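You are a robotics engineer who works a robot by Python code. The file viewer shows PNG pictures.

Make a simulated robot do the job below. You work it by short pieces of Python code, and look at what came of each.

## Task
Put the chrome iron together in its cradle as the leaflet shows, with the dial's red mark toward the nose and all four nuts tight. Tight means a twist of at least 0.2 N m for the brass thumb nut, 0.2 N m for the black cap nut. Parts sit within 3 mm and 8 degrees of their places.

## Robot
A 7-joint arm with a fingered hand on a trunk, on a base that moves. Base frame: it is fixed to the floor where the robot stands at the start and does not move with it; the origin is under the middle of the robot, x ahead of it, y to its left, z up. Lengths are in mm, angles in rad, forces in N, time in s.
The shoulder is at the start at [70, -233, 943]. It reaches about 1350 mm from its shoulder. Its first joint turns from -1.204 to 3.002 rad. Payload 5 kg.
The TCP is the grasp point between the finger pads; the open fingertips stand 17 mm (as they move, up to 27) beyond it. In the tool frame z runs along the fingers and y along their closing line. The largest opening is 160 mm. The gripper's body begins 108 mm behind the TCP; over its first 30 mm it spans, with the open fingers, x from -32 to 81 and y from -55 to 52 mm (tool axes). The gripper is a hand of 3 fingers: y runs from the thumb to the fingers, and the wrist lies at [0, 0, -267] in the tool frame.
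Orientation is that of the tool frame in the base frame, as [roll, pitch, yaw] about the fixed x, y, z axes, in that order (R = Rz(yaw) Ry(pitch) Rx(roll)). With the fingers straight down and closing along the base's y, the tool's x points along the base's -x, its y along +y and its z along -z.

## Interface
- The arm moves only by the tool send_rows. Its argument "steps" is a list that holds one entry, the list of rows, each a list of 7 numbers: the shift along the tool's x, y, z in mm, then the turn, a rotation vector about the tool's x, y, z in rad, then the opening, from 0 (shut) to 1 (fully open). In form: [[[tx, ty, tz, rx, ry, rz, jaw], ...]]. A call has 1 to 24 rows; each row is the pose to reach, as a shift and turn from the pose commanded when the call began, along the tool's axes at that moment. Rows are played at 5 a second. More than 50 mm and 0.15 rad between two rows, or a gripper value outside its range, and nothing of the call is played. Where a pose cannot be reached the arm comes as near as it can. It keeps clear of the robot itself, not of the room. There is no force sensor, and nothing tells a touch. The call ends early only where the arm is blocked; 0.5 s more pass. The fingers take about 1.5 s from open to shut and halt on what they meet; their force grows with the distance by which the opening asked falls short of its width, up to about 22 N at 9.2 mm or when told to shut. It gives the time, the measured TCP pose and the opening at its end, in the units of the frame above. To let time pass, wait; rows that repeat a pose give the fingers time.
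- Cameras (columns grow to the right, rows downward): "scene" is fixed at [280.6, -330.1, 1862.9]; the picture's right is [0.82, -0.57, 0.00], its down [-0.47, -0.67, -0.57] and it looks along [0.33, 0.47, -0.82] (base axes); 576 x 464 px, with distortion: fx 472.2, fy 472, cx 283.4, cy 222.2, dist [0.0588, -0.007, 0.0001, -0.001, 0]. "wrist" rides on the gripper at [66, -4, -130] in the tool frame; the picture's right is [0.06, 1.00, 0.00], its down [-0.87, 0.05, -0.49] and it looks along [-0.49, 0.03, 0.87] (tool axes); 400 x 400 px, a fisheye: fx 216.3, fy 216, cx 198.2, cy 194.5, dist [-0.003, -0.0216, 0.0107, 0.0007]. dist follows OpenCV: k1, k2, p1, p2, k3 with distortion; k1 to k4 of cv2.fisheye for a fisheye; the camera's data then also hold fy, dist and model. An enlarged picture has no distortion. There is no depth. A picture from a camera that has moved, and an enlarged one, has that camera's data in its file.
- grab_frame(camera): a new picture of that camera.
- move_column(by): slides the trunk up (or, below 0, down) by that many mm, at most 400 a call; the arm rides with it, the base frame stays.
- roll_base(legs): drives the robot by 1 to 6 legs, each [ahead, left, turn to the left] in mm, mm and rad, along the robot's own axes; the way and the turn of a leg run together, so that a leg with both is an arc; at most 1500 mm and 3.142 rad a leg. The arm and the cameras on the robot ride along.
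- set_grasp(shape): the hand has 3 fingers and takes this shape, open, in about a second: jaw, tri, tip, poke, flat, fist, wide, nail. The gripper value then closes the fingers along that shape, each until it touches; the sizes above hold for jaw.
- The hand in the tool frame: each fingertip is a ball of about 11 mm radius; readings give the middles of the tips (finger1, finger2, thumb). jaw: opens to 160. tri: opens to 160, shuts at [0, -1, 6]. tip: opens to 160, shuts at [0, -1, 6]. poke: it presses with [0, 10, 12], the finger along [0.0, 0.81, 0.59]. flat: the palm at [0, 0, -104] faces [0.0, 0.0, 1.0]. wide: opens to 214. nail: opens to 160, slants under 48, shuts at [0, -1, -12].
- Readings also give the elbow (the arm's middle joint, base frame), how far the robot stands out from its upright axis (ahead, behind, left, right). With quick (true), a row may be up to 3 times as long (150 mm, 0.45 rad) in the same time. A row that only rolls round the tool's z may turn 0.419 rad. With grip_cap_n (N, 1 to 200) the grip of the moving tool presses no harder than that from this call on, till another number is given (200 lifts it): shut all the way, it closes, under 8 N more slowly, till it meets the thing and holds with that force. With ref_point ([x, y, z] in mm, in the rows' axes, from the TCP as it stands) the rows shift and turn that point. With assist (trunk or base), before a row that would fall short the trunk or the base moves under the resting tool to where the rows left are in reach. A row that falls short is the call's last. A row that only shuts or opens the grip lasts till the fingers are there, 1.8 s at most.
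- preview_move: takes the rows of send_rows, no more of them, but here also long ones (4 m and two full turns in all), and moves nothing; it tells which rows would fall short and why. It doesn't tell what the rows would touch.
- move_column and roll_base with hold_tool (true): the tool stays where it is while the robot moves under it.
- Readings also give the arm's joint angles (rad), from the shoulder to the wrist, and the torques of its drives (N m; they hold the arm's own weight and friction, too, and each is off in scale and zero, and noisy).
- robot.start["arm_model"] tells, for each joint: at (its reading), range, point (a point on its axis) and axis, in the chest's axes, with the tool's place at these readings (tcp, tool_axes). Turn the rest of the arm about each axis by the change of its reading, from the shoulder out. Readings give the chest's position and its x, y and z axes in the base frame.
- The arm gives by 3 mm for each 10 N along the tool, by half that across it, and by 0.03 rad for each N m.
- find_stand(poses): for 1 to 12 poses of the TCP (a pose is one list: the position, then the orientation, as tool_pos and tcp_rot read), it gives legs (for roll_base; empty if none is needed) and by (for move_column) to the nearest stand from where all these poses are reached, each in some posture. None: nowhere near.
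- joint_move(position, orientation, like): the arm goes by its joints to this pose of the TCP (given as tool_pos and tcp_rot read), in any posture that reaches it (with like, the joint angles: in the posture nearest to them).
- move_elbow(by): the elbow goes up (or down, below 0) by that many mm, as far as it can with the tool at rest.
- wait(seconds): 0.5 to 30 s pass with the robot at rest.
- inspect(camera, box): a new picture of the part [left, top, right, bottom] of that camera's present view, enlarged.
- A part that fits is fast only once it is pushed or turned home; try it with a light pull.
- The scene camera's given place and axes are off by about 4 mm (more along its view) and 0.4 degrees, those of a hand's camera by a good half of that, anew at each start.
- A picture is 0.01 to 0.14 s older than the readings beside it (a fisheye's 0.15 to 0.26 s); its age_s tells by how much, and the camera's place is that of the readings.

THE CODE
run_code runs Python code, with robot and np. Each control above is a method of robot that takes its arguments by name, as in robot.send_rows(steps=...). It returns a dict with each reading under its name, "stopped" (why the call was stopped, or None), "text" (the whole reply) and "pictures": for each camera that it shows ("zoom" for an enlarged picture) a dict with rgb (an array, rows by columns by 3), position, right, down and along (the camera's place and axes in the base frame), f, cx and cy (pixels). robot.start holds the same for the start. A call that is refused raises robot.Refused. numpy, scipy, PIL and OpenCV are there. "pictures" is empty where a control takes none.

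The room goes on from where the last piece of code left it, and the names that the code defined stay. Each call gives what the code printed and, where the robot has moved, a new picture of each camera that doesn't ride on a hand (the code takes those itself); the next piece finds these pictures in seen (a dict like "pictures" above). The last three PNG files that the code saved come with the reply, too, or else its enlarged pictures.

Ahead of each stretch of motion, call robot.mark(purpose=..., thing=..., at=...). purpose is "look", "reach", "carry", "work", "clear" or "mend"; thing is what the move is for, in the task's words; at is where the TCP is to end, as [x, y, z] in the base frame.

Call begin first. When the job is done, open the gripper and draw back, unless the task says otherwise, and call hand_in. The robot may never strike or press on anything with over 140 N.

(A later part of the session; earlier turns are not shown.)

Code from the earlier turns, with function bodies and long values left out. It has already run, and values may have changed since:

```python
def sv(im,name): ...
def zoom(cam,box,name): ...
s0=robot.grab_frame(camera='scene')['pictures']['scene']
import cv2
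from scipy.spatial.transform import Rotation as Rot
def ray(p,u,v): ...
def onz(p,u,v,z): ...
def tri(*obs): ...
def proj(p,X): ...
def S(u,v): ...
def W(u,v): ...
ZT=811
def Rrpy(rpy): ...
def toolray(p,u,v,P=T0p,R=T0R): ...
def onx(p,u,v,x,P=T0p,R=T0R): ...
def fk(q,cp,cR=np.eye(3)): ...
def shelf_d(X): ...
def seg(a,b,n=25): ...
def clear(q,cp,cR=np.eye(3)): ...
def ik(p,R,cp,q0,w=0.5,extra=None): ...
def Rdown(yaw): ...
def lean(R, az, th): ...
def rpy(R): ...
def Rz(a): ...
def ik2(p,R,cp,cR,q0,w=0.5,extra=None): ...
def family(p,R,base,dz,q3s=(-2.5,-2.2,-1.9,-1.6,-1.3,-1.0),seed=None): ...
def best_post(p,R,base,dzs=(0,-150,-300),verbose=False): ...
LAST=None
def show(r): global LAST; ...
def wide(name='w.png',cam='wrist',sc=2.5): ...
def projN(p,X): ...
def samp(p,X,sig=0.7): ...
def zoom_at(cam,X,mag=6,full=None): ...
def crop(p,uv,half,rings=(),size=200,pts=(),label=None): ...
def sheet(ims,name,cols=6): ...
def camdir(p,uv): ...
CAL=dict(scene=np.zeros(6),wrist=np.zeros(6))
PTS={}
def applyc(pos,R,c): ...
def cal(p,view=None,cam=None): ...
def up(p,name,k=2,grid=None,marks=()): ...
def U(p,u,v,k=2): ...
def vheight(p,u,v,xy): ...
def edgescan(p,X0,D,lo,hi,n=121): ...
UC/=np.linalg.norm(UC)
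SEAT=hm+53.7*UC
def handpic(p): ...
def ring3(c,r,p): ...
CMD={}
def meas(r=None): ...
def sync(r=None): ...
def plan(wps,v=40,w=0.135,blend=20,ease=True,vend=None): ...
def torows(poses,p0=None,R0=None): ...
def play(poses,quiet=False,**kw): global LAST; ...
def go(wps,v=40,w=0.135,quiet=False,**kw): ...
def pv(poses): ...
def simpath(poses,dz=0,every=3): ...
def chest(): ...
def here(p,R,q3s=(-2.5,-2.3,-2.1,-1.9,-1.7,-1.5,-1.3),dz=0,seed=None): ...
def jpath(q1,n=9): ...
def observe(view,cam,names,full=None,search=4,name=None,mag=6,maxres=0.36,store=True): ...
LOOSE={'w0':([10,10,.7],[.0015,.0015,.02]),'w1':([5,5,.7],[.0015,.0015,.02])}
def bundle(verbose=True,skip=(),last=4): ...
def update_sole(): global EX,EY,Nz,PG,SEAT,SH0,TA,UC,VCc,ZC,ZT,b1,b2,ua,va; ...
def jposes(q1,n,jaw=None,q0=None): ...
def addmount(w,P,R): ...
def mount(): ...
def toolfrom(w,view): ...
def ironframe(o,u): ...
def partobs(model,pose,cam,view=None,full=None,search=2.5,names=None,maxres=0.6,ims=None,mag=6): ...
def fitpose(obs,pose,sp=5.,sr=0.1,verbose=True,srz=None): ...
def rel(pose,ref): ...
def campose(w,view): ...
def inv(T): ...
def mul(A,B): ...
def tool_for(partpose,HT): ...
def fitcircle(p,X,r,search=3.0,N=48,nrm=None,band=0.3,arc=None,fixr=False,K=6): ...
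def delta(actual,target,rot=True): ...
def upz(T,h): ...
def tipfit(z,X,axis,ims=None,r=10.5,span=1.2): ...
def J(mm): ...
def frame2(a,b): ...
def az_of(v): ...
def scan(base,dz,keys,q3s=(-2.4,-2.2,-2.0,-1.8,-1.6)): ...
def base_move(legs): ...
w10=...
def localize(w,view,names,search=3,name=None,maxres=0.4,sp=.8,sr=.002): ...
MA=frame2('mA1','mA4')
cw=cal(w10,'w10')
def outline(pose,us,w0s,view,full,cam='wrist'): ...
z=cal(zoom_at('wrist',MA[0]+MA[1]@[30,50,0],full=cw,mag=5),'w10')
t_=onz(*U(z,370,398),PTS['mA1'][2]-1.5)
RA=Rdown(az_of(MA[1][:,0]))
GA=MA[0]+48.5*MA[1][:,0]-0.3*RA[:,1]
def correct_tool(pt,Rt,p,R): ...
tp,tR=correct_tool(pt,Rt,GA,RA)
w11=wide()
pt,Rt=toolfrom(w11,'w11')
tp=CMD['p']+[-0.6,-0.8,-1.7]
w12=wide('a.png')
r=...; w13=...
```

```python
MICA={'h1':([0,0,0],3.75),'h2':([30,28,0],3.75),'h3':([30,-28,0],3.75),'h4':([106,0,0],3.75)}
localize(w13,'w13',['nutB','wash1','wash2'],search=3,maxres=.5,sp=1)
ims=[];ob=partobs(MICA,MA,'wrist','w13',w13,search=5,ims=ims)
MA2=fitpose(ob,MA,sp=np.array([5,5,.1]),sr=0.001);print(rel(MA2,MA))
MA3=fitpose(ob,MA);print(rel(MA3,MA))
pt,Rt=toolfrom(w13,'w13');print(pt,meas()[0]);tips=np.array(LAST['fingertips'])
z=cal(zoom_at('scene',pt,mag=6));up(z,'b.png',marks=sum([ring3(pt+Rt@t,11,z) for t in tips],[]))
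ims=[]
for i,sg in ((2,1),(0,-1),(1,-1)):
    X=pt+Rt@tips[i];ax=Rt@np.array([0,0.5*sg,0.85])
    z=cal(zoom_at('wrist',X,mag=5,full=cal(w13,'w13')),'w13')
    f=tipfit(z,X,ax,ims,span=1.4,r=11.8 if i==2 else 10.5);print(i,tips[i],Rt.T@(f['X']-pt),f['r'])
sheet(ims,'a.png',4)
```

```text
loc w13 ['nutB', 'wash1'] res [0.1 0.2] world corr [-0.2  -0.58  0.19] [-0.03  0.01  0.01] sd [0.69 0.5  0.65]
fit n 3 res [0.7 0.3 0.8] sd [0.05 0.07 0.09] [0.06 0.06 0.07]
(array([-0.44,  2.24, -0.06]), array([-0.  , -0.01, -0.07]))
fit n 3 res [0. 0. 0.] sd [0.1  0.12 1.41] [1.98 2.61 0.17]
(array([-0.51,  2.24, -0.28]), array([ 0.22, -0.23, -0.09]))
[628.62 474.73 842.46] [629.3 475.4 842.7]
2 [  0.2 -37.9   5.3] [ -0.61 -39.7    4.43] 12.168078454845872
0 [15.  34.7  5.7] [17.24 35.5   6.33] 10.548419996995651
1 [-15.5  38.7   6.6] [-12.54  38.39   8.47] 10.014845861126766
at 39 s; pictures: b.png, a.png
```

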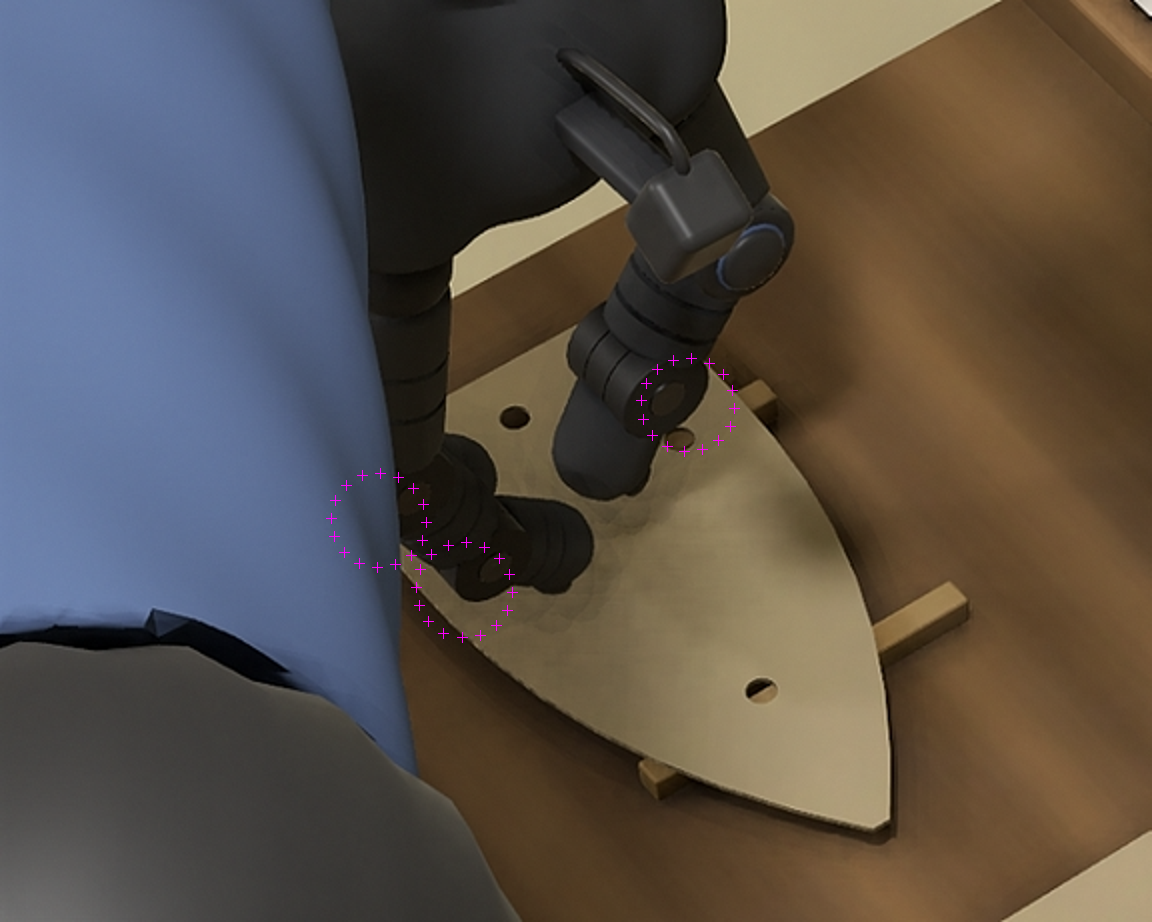

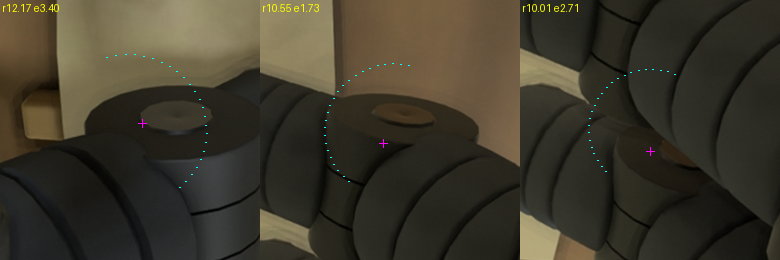

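```python
w14=wide();localize(w14,'w14',['nutB','wash1','wash2'],search=3,maxres=.5,sp=1)
pt,Rt=toolfrom(w14,'w14');print(pt)
tips=np.array([[15,11,6],[-15,11,6],[0,-12,5.]]);ims=[]
for i,sg in ((2,1),(0,-1),(1,-1)):
    X=pt+Rt@tips[i];ax=Rt@np.array([0,0.7*sg,0.7]);ob=[]
    for cam,view,full in (('scene',None,s0),('wrist','w14',w14)):
        z=cal(zoom_at(cam,X,mag=6 if cam=='scene' else 5,full=cal(full,view)),view)
        f=tipfit(z,X,ax if cam=='wrist' else Rt@np.array([0,sg,0.2]),ims,span=1.2,r=11.8 if i==2 else 10.5);ob.append((z,*f['uv']))
    T_=tri(*ob);print(i,'nominal',tips[i],'seen',Rt.T@(T_[0]-pt),T_[1])
sheet(ims,'a.png',4)
```

```text
loc w14 ['nutB', 'wash1'] res [0.1 0.2] world corr [-0.21 -0.58  0.17] [-0.03  0.01  0.01] sd [0.69 0.5  0.65]
[628.55 474.67 842.46]
2 nominal [  0. -12.   5.] seen [ -1.82 -15.28   7.42] [0.5, 0.5]
0 nominal [15. 11.  6.] seen [15.89 11.87  4.36] [0.35, 0.35]
1 nominal [-15.  11.   6.] seen [-14.55  10.93   6.44] [0.75, 0.75]
at 39 s; pictures: w.png, a.png
```

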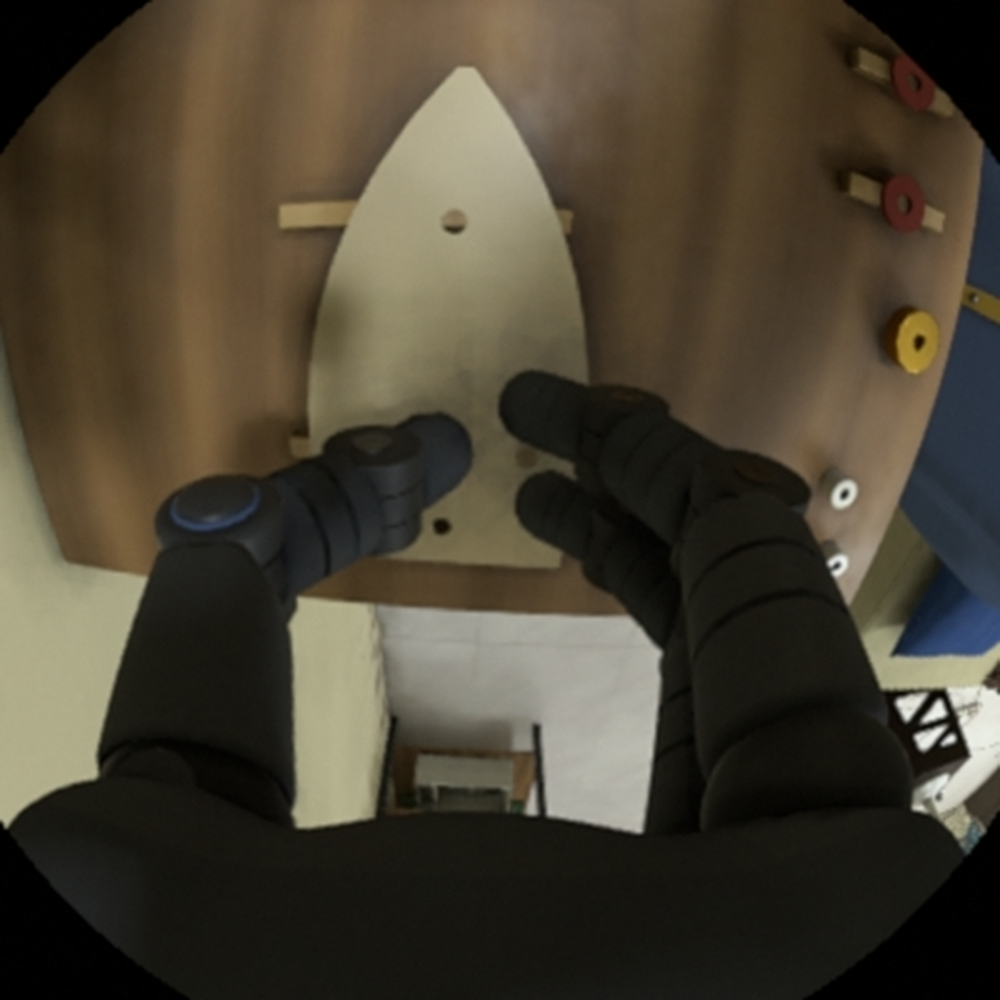

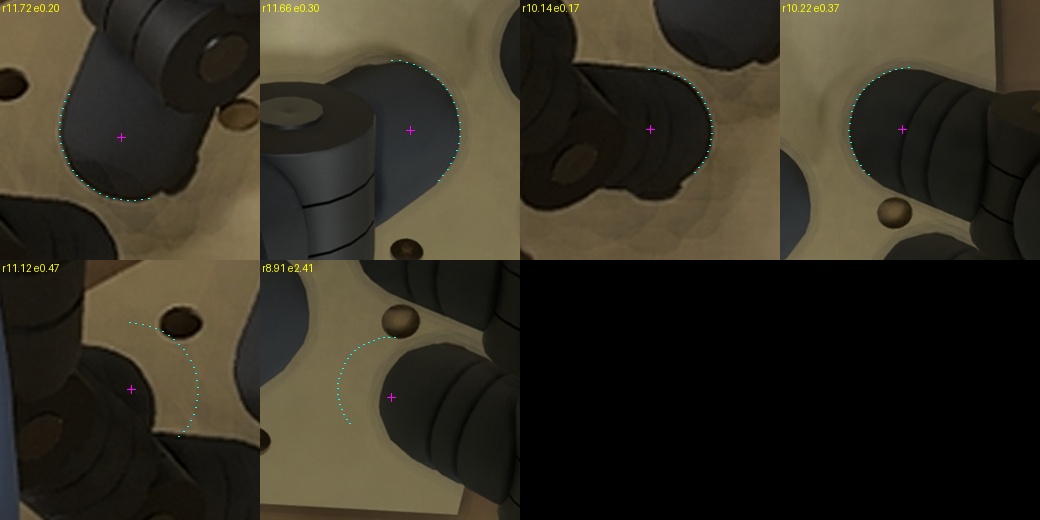

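```python
robot.mark(purpose='mend',thing='mica sheet',at=[643,472,817])
MA=MA2
GA=MA[0]+48.5*MA[1][:,0]-0.7*RA[:,1];GA[2]=ZT+17
tp,tR=correct_tool(pt,Rt,GA,RA);tp=tp+[0,-1,-3.0]
r=play([(CMD['p'],CMD['R'],J(108))],quiet=True)
r=play(plan([(tp+[0,0,12],tR,J(108),14),(tp,None,J(104),5)])+[(tp,tR,J(104))])
w15=wide();addmount(w15,*meas())
ims=[];ob=partobs(MICA,MA,'wrist',None,w15,search=3,ims=ims);pm=fitpose(ob,MA)
# camera pose from the sheet itself
cpos=mul(mul(MA,inv(pm)),campose(w15,None))
def toolofcam(c):
    Rc=c[1]@Rot.from_rotvec(CAL['wrist'][3:]).as_matrix().T;pos=c[0]-Rc@CAL['wrist'][:3];t,Rm=mount();Rt=Rc@Rm.T;return pos-Rt@t,Rt
pt,Rt=toolofcam(cpos);print(pt-GA,np.degrees(Rot.from_matrix(Rt@RA.T).as_rotvec()),r['joint torques'],r['fingertips'])
```

```text
t 42.5 pos [643.7, 469.1, 817.7] rot [3.134, 0.002, -1.528] open 102.6 stopped None
  q [ 2.46 -0.12 -1.68  1.71 -1.17  0.84 -0.1 ] elbow [404.0, 92.7, 1234.7] base [75.8, 395.2, -0.449] chest z 806.9 shelf: 97.0 69.0 71.0
  err [ 0.23 -4.06  4.36] [-0.22  0.54 -0.63]
fit n 4 res [0.2 0.7 0.5 0.4] sd [0.04 0.09 0.24] [0.34 0.23 0.06]
[ 0.59 -1.6   0.99] [-0.02  0.27 -0.27] [31.49, 17.02, 11.05, -11.11, -0.39, -0.12, -0.27] [[15.0, 63.5, 5.5], [-15.3, 62.7, 5.5], [-0.6, -65.6, 5.0]]
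at 42 s; pictures: scene, w.png
```

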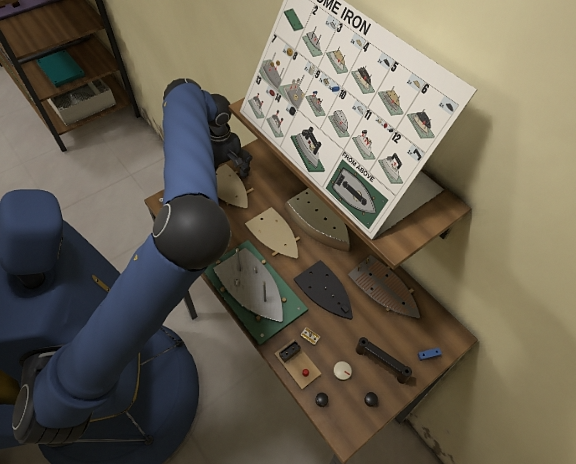

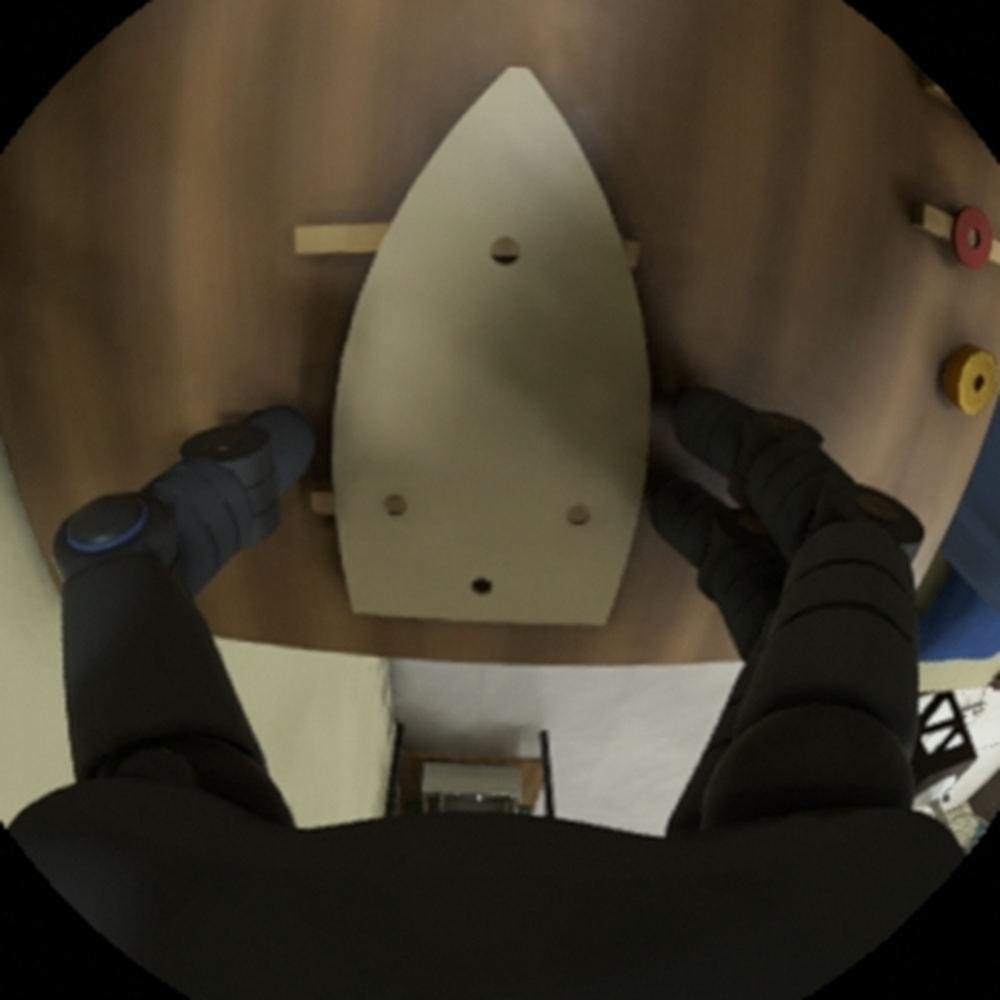

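```python
tp,tR=CMD['p'].copy(),CMD['R']
r=play([(tp,tR,J(97)),(tp,tR,J(91)),(tp,tR,J(85)),(tp,tR,J(85))],grip_cap_n=8);print(r['fingertips'],r['joint torques'])
w16=wide()
z1=zoom('wrist',[105,150,165,210],'a.png');z2=zoom('wrist',[230,145,300,215],'b.png')
sheet([z1['rgb'],z2['rgb']],'a.png')
```

```text
t 44.0 pos [644.3, 468.5, 816.2] rot [3.132, 0.002, -1.528] open 86.1 stopped None
  q [ 2.46 -0.12 -1.68  1.71 -1.17  0.84 -0.1 ] elbow [404.0, 92.7, 1234.7] base [75.8, 395.2, -0.449] chest z 806.9 shelf: 99.0 70.0 72.0
  err [ 0.83 -4.66  2.86] [-0.22  0.66 -0.63]
[[14.8, 54.0, 6.3], [-14.4, 57.2, 6.7], [0.3, -52.7, 5.0]] [31.26, 16.51, 10.85, -11.97, 0.12, -0.69, -0.26]
at 44 s; pictures: scene, w.png, b.png, a.png
```

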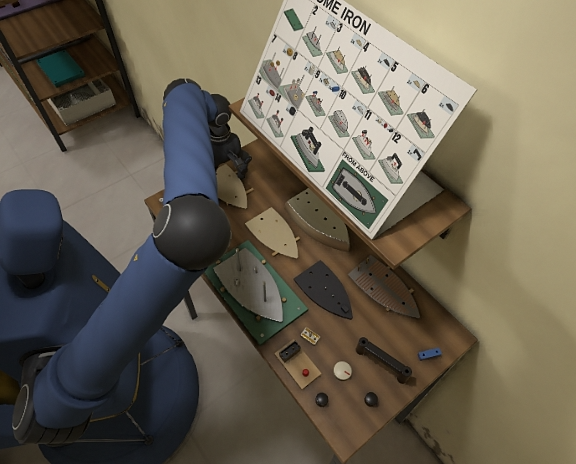

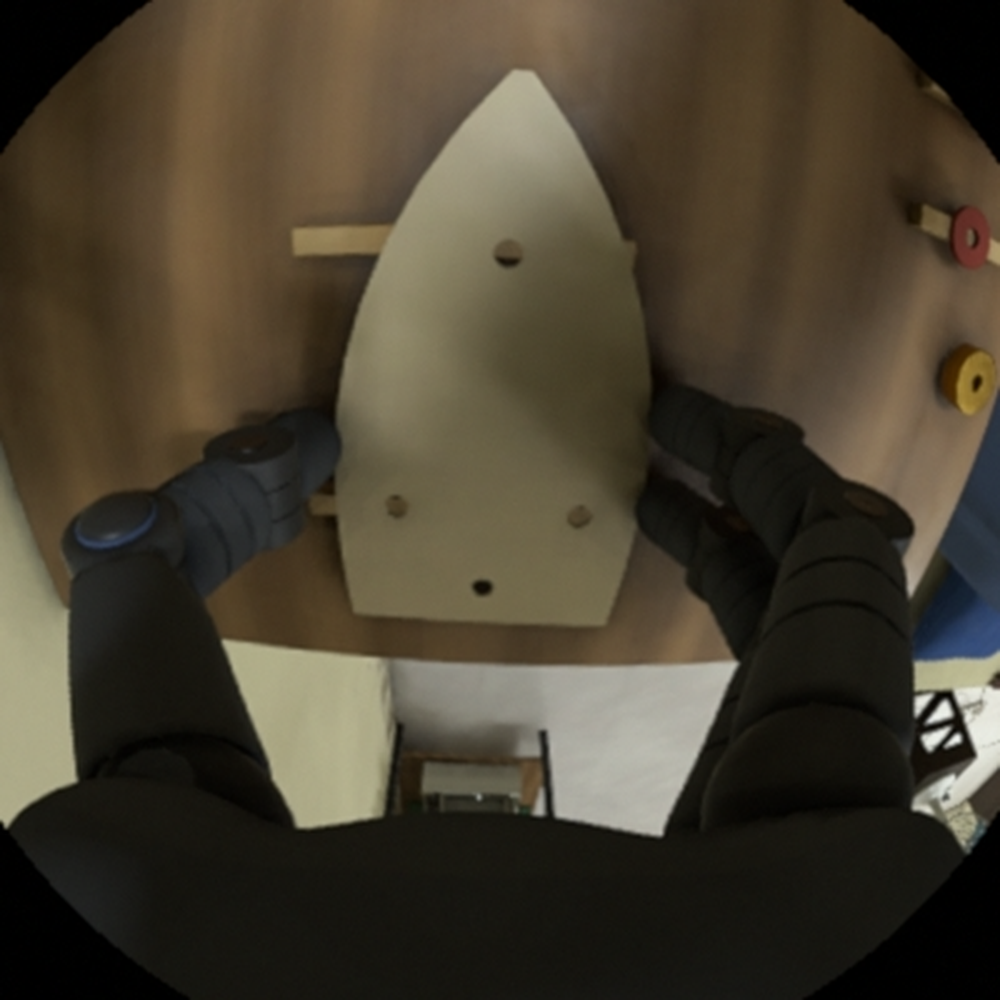

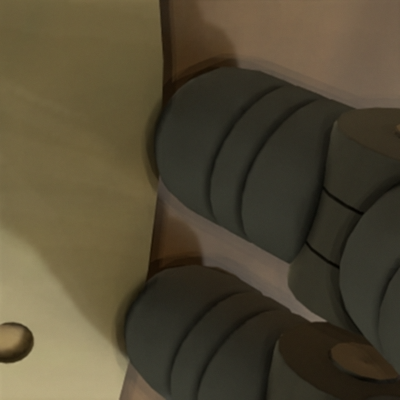

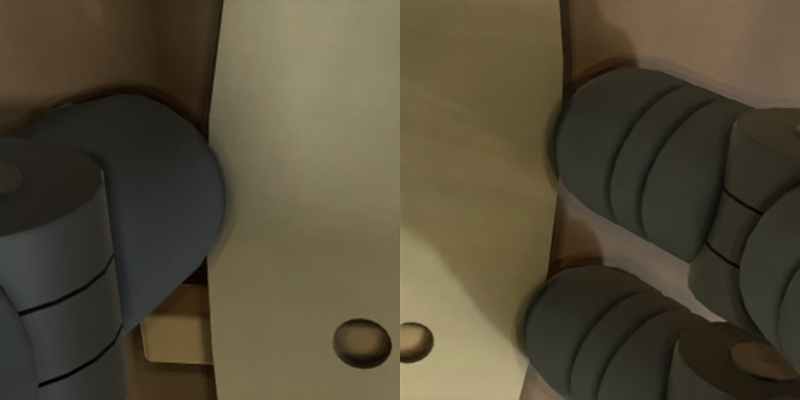

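```python
ims=[];ob=partobs(MICA,MA,'wrist',None,w16,search=3,ims=ims);pm=fitpose(ob,MA)
localize(w16,'w16',['nutB'],search=3,maxres=.5,sp=1)
cpos=campose(w16,'w16');pm=mul(mul(cpos,inv(campose(w16,None))),pm);print('sheet',rel(pm,MA))
pt,Rt=toolofcam(cpos);print(pt)
tips=np.array(LAST['fingertips']);ims=[]
z=cal(zoom_at('scene',pt,mag=6));up(z,'b.png',marks=sum([ring3(pt+Rt@t,11,z) for t in tips],[]))
for i,sg in ((2,1),(0,-1),(1,-1)):
    X=pt+Rt@tips[i];ax=Rt@np.array([0,0.7*sg,0.7]);ob=[]
    for cam,view,full in (('scene',None,s0),('wrist','w16',w16)):
        z=cal(zoom_at(cam,X,mag=6 if cam=='scene' else 5,full=cal(full,view)),view)
        f=tipfit(z,X,ax if cam=='wrist' else Rt@np.array([0,sg,0.2]),ims,span=1.3,r=11.7 if i==2 else 10.2);ob.append((z,*f['uv']))
    T_=tri(*ob);print(i,'reading',tips[i],'seen',Rt.T@(T_[0]-pt),T_[1],'in sheet',pm[1].T@(T_[0]-pm[0]))
sheet(ims,'a.png',4)
```

```text
fit n 4 res [0.3 0.2 0.1 0.1] sd [0.04 0.09 0.24] [0.34 0.23 0.06]
loc w16 ['nutB'] res [0.1] world corr [ 0.23 -0.5  -0.36] [-0.02 -0.02  0.02] sd [0.83 0.47 0.69]
sheet (array([-0.34, -1.52, -1.09]), array([-0.14,  0.02, -0.4 ]))
[642.78 468.89 816.57]
2 reading [  0.3 -52.7   5. ] seen [  2.32 -52.35  -0.47] [0.75, 0.75] in sheet [52.89 54.08  8.71]
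0 reading [14.8 54.   6.3] seen [18.07 51.79  3.74] [2.37, 2.37] in sheet [ 68.94 -50.03   5.03]
1 reading [-14.4  57.2   6.7] seen [-17.87  57.35  13.  ] [1.11, 1.11] in sheet [ 33.   -55.74  -4.16]
at 44 s; pictures: b.png, a.png
```

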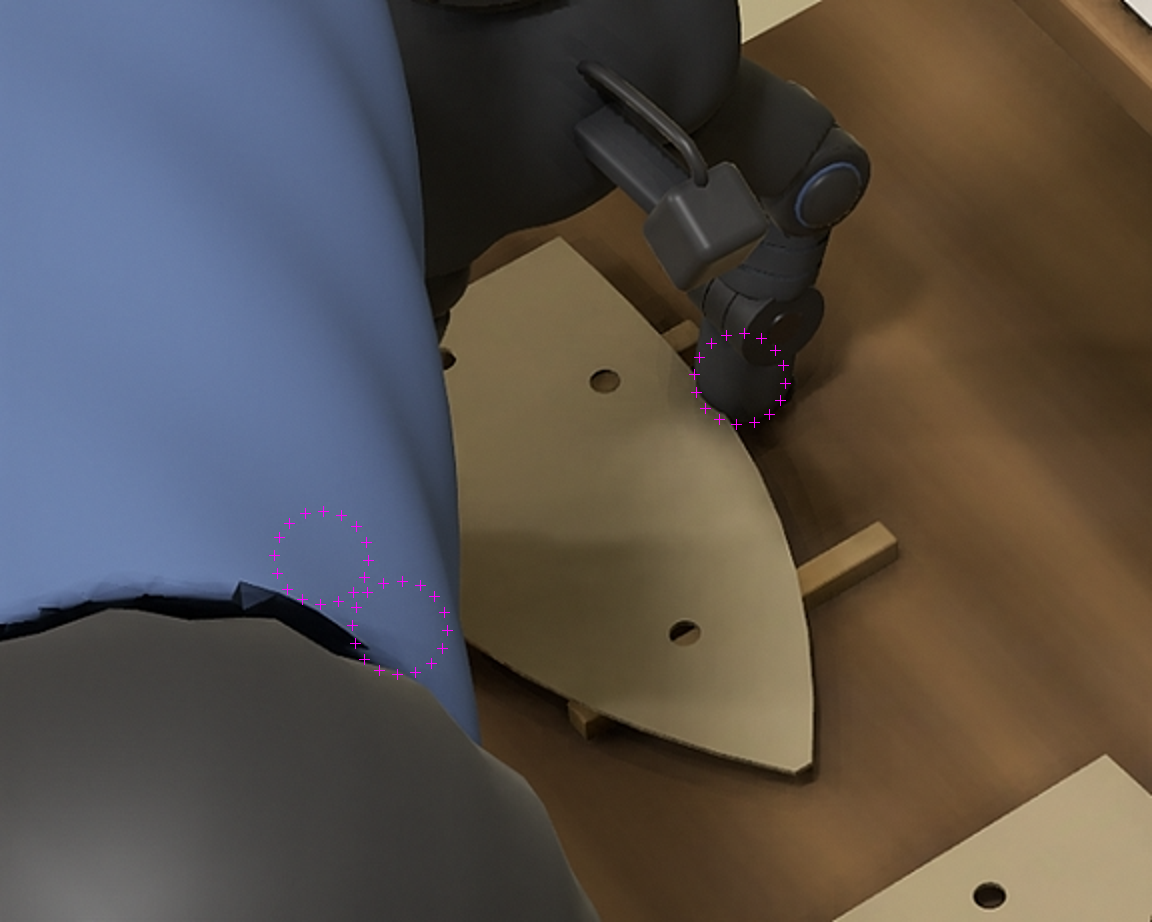

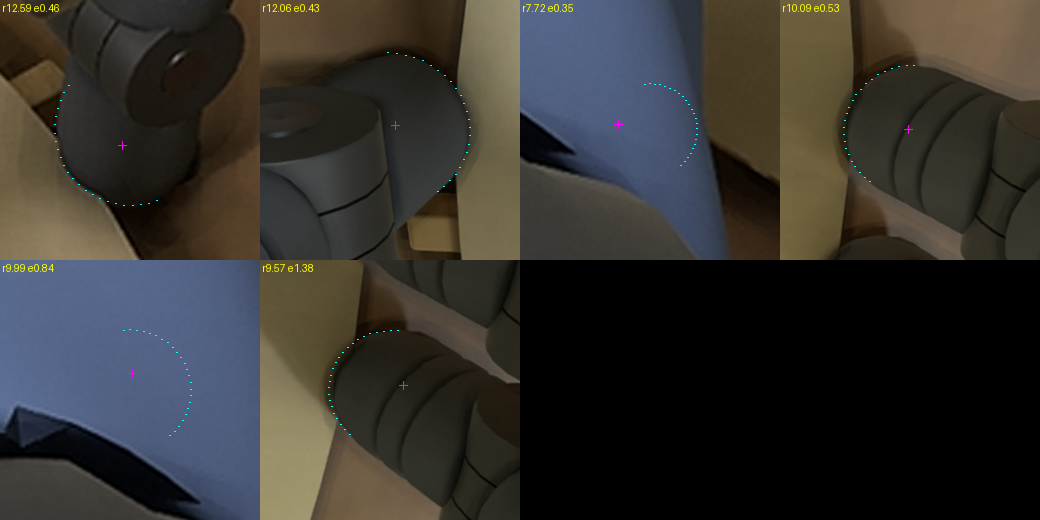

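```python
robot.mark(purpose='carry',thing='mica sheet',at=[529,154,838])
HC=mul(inv(campose(w16,'w16')),pm)
r=play(plan([(tp+[0,0,16],None,None,4)])+[(tp+[0,0,16],tR,J(85))]);print(r['fingertips'])
w17=wide();addmount(w17,*meas())
g=mul(campose(w17,None),HC);ims=[];ob=partobs(MICA,g,'wrist',None,w17,search=4,ims=ims);sheet(ims,'a.png')
pm2=fitpose(ob,g);print(rel(pm2,g),rel(pm2,MA))
```

```text
t 45.5 pos [645.1, 469.1, 831.2] rot [3.141, 0.002, -1.524] open 83.6 stopped None
  q [ 2.48 -0.12 -1.68  1.7  -1.18  0.85 -0.12] elbow [396.9, 97.1, 1240.4] base [75.8, 395.2, -0.449] chest z 806.9 shelf: 102.0 64.0 65.0
  err [ 1.63 -4.06  1.86] [-0.2   0.14 -0.4 ]
[[14.8, 53.6, 5.9], [-15.3, 51.8, 5.7], [0.5, -53.8, 4.6]]
fit n 1 res [0.] sd [0.14 0.38 4.98] [5.73 5.73 5.73]
(array([ 0.72,  1.5 , -0.09]), array([0., 0., 0.])) (array([-0.4 ,  2.61, 11.81]), array([ 0.34, -0.04, -0.53]))
at 46 s; pictures: scene, w.png, a.png
```

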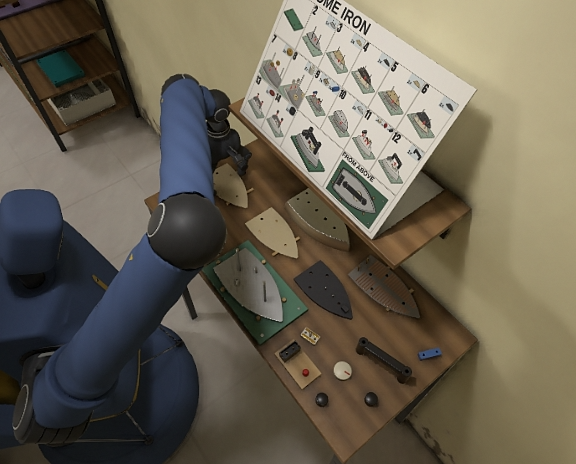

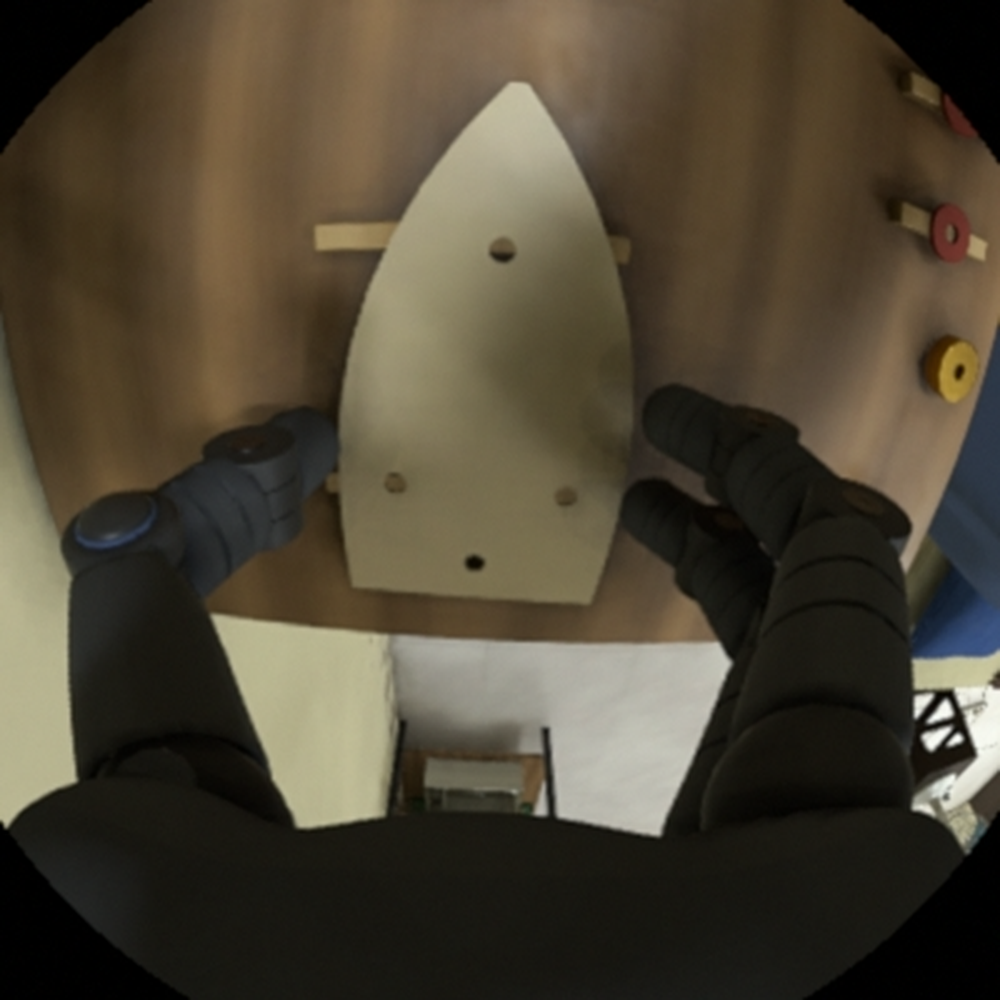

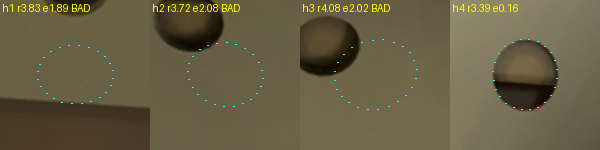

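```python
robot.mark(purpose='mend',thing='mica sheet',at=[643,471,816])
localize(w17,'w17',['nutB','wash2'],search=3,maxres=.5,sp=1)
ob=partobs(MICA,MA,'wrist','w17',w17,search=4);MA=fitpose(ob,MA,sp=np.array([5,5,.1]),sr=0.001)
pm2=fitpose(ob,MA);cpos=mul(mul(MA,inv(pm2)),campose(w17,'w17'));pt,Rt=toolofcam(cpos)
RA=Rdown(az_of(MA[1][:,0]))
GA=MA[0]+48.5*MA[1][:,0]-0.3*RA[:,1];GA[2]=ZT+18
tp,tR=correct_tool(pt,Rt,GA,RA);tp=tp+[0,0,-2.5]
r=play([(CMD['p'],CMD['R'],J(102))],quiet=True)
r=play(plan([(tp,tR,J(102),6)])+[(tp,tR,0)],grip_cap_n=5);print(r['fingertips'],r['joint torques'])
def sheetcheck(model,pose,name=None,search=3):
    w=wide(name or 'w.png');ob=partobs(model,pose,'wrist',None,w,search=search);pm=fitpose(ob,pose)
    c=campose(w,None);print('part in tool',rel(pm,toolofcam(c)),'vs rest',rel(pm,pose));return w,pm
w18,pm=sheetcheck(MICA,MA)
r=play([(tp+[0,0,-2],tR,0),(tp+[0,0,-4.5],tR,0),(tp+[0,0,-4.5],tR,0)]);print(r['fingertips'],r['joint torques'])
w18,pm=sheetcheck(MICA,MA)
z1=zoom('wrist',[105,150,165,210],'a.png');z2=zoom('wrist',[230,145,300,215],'a.png')
sheet([z1['rgb'],z2['rgb']],'a.png')
```

```text
loc w17 ['nutB'] res [0.1] world corr [-0.43 -0.87  0.46] [-0.03  0.03  0.04] sd [0.84 0.49 0.75]
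fit n 4 res [2.5 2.3 2.  3.5] sd [0.04 0.06 0.08] [0.06 0.06 0.06]
fit n 4 res [0.1 0.2 0.1 0.1] sd [0.05 0.1  0.27] [0.38 0.26 0.06]
t 48.4 pos [644.2, 472.1, 818.3] rot [3.133, 0.004, -1.546] open 89.0 stopped None
  q [ 2.45 -0.12 -1.67  1.71 -1.18  0.84 -0.08] elbow [404.5, 97.1, 1232.1] base [75.8, 395.2, -0.449] chest z 806.9 shelf: 98.0 71.0 73.0
  err [-0.06 -3.55  4.74] [-0.1   0.55 -0.48]
[[15.0, 55.8, 5.9], [-14.5, 54.8, 6.7], [-0.6, -56.9, 5.5]] [31.97, 16.21, 10.34, -12.87, 0.06, -1.03, -0.16]
fit n 4 res [0.3 0.4 0.1 0.2] sd [0.04 0.08 0.23] [0.34 0.23 0.06]
part in tool (array([-48.2 ,  -0.22,   8.28]), array([-179.68,    0.38,    0.23])) vs rest (array([-1.45, -1.4 ,  1.22]), array([-0.12,  0.04,  0.32]))
t 49.5 pos [644.3, 471.9, 817.9] rot [3.13, 0.004, -1.549] open 87.2 stopped None
  q [ 2.45 -0.12 -1.67  1.71 -1.18  0.84 -0.08] elbow [406.6, 95.4, 1230.7] base [75.8, 395.2, -0.449] chest z 807.8 shelf: 96.0 69.0 71.0
  err [ 0.04 -3.75  8.84] [-0.1   0.72 -0.65]
[[14.8, 53.0, 5.9], [-15.3, 56.0, 5.7], [-0.7, -57.2, 4.5]] [27.83, 13.29, 7.26, -7.78, 0.07, -0.91, -0.17]
fit n 4 res [0.1 0.2 0.3 0.2] sd [0.04 0.08 0.23] [0.34 0.23 0.06]
part in tool (array([-48.42,  -0.48,   8.24]), array([-179.39,    0.38,    0.2 ])) vs rest (array([-1.47, -0.97,  0.93]), array([0.04, 0.15, 0.18]))
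at 49 s; pictures: scene, w.png, a.png
```

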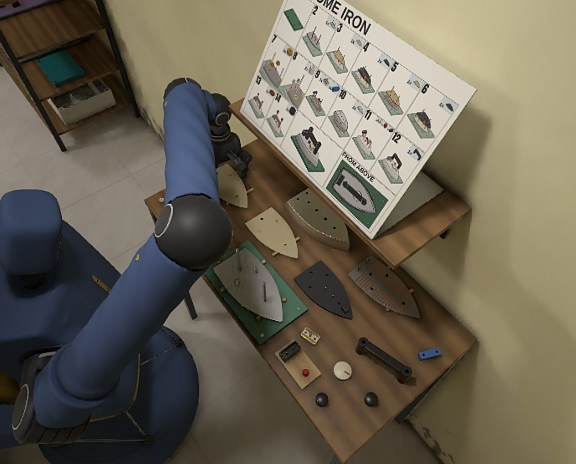

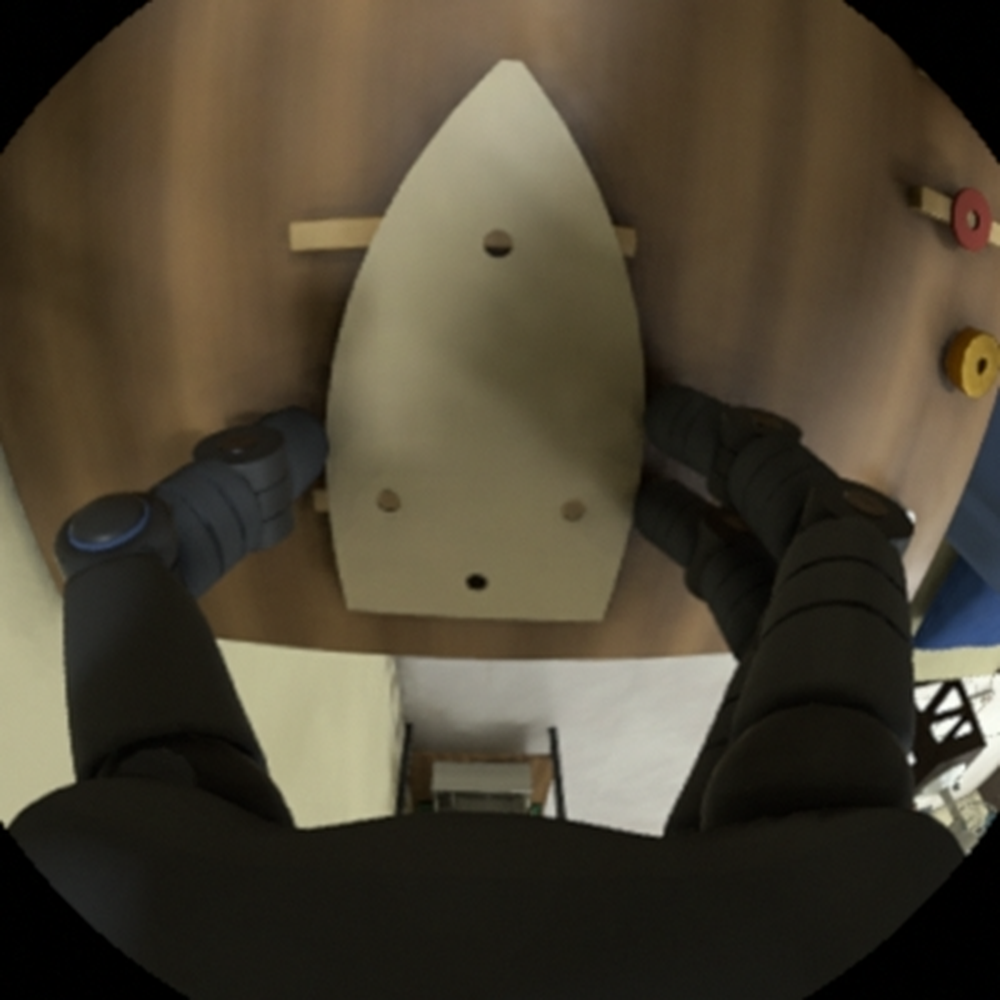

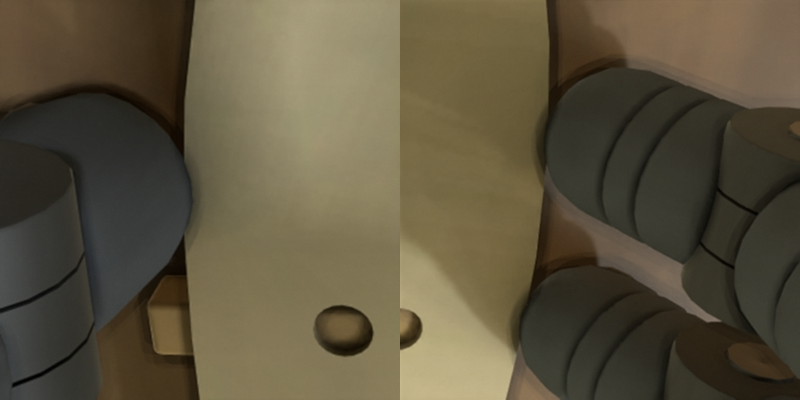

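```python
robot.mark(purpose='carry',thing='mica sheet',at=[529,154,838])
r=play([(tp+[0,0,1],tR,0),(tp+[0,0,7],tR,0),(tp+[0,0,13],tR,0)]);print(r['fingertips'],r['joint torques'])
w19=wide();c=campose(w19,None);g=mul(c,mul(inv(campose(w18,None)),pm))
ims=[];ob=partobs(MICA,g,'wrist',None,w19,search=6,ims=ims);sheet(ims,'a.png');pm2=fitpose(ob,g)
print('part in tool',rel(pm2,toolofcam(c)),'vs rest',rel(pm2,MA))
```

```text
t 50.5 pos [646.7, 472.3, 827.3] rot [3.139, 0.003, -1.546] open 71.0 stopped None
  q [ 2.47 -0.12 -1.67  1.69 -1.18  0.85 -0.1 ] elbow [400.2, 102.4, 1235.8] base [75.8, 395.2, -0.449] chest z 806.8 shelf: 101.0 68.0 69.0
  err [ 2.44 -3.35  0.74] [-0.14  0.2  -0.48]
[[15.5, 43.8, 6.6], [-15.4, 46.5, 5.5], [-0.3, -47.1, 4.0]] [34.55, 19.8, 13.52, -13.28, 0.02, 0.02, -0.21]
fit n 3 res [0.3 0.3 0.1] sd [0.05 0.16 1.08] [1.85 0.26 0.07]
part in tool (array([-47.99,  -4.64,  18.27]), array([-179.97,   -1.8 ,    1.48])) vs rest (array([-1.59,  5.77, -0.61]), array([-0.12, -0.8 , -1.06]))
at 51 s; pictures: scene, w.png, a.png
```

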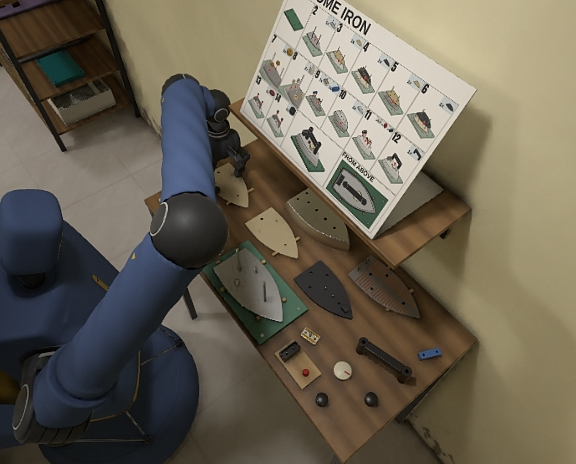

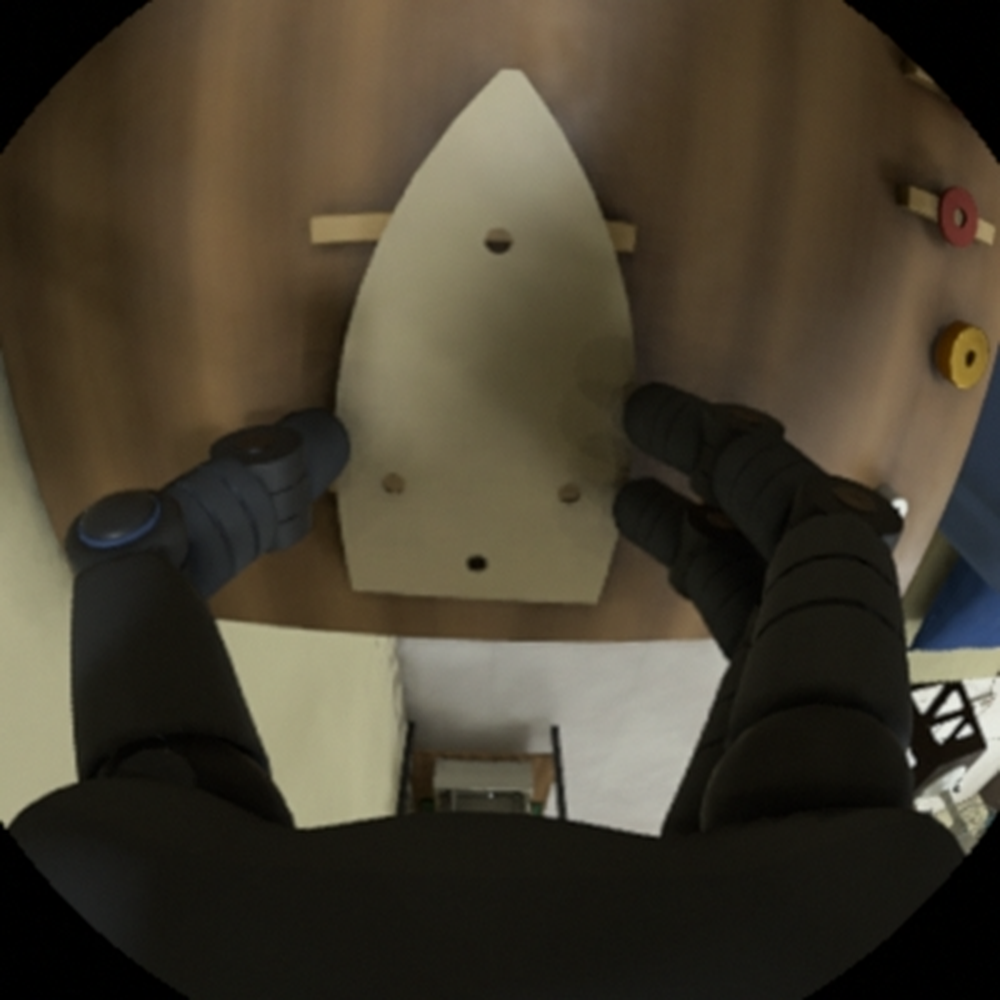

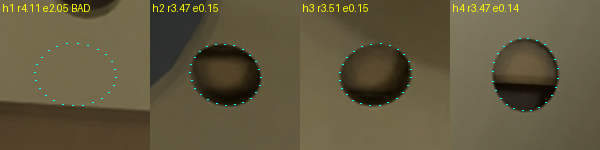

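```python
def pinhole(w,f=700,size=1100,view=None):
    c=cal(w,view);g=(np.arange(size)-size/2+.5)/f;X,Y=np.meshgrid(g,g);r_=np.hypot(X,Y);th=np.arctan(r_);k=w['dist']
    td=th*(1+k[0]*th**2+k[1]*th**4+k[2]*th**6+k[3]*th**8);s=td/np.maximum(r_,1e-9)
    im=cv2.remap(np.ascontiguousarray(w['rgb']),(w['cx']+w['f']*X*s).astype(np.float32),(w['cy']+w['fy']*Y*s).astype(np.float32),cv2.INTER_CUBIC)
    return dict(rgb=im,position=c['position'],right=c['right'],down=c['down'],along=c['along'],f=f,cx=size/2-.5,cy=size/2-.5)
for nm,w in (('w11',w11),('w12',w12),('w15',w15),('w16',w16),('w18',w18)):
    z=pinhole(w,size=1600);ob=[]
    for n,(L,r_) in MICA.items():
        f=fitcircle(z,MA[0]+MA[1]@np.array(L,float),3.6,search=5);ob.append((n,np.array(L,float),z,f['uv']))
    p_=fitpose(ob,MA,sr=0.004,verbose=False);T=toolofcam(campose(w,None));pr=mul(inv(T),p_)
    c=pr[0]+pr[1]@[48,0,0];print(nm,'sheet centre in tool',c,'holes r',round(f['r'],2))
w20=wide();print(robot.wait(seconds=0.5)['fingertips'] if False else '')
```

```text
w11 sheet centre in tool [ 1.    0.47 10.76] holes r 3.69
w12 sheet centre in tool [ 0.75 -1.48 10.13] holes r 3.67
w15 sheet centre in tool [-1.68  0.75  8.48] holes r 3.6
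w16 sheet centre in tool [-2.28  1.24  8.68] holes r 3.62
w18 sheet centre in tool [-0.01 -1.28  8.12] holes r 3.57
at 51 s; pictures: w.png
```

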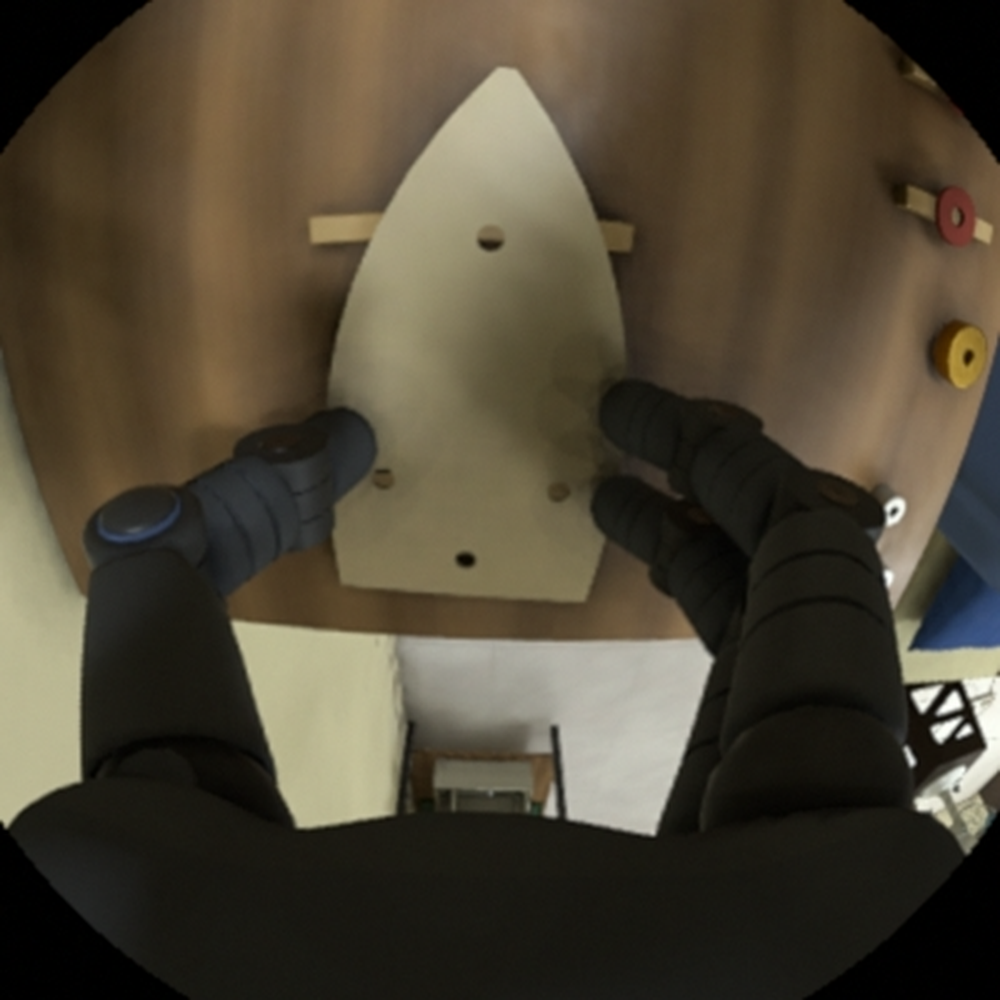

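```python
robot.mark(purpose='mend',thing='mica sheet',at=[650,471,818])
tp=CMD['p']+[0,0,5];r=play([(tp,tR,J(45)),(tp,tR,J(108))],grip_cap_n=200);print(r['fingertips'])
w21=wide();addmount(w21,*meas())
localize(w21,'w21',['nutB','wash1','wash2'],search=3,maxres=.5,sp=1)
g=(MA[0]+10*MA[1][:,1],MA[1]);ims=[];ob=partobs(MICA,g,'wrist','w21',w21,search=8,ims=ims);sheet(ims,'a.png');pm2=fitpose(ob,g);print(rel(pm2,MA))
pt,Rt=toolfrom(w21,'w21');z=cal(zoom_at('scene',pt,mag=6));up(z,'b.png')
```

```text
t 52.3 pos [645.9, 472.3, 833.6] rot [3.139, 0.003, -1.546] open 105.4 stopped None
  q [ 2.47 -0.12 -1.67  1.69 -1.19  0.85 -0.1 ] elbow [399.4, 97.2, 1238.2] base [75.8, 395.2, -0.449] chest z 806.9 shelf: 103.0 67.0 67.0
  err [ 1.64 -3.35  2.04] [-0.14  0.2  -0.48]
[[16.0, 64.3, 6.0], [-14.3, 64.7, 5.8], [0.0, -65.9, 5.1]]
loc w21 ['nutB'] res [0.] world corr [-0.13 -0.46  0.13] [-0.02  0.01  0.02] sd [0.81 0.5  0.71]
fit n 4 res [0.5 0.3 0.3 0.1] sd [0.05 0.09 0.27] [0.39 0.27 0.07]
(array([-0.48,  5.34, -0.28]), array([-0.1 , -0.18, -0.95]))
at 52 s; pictures: scene, w.png, a.png, b.png
```

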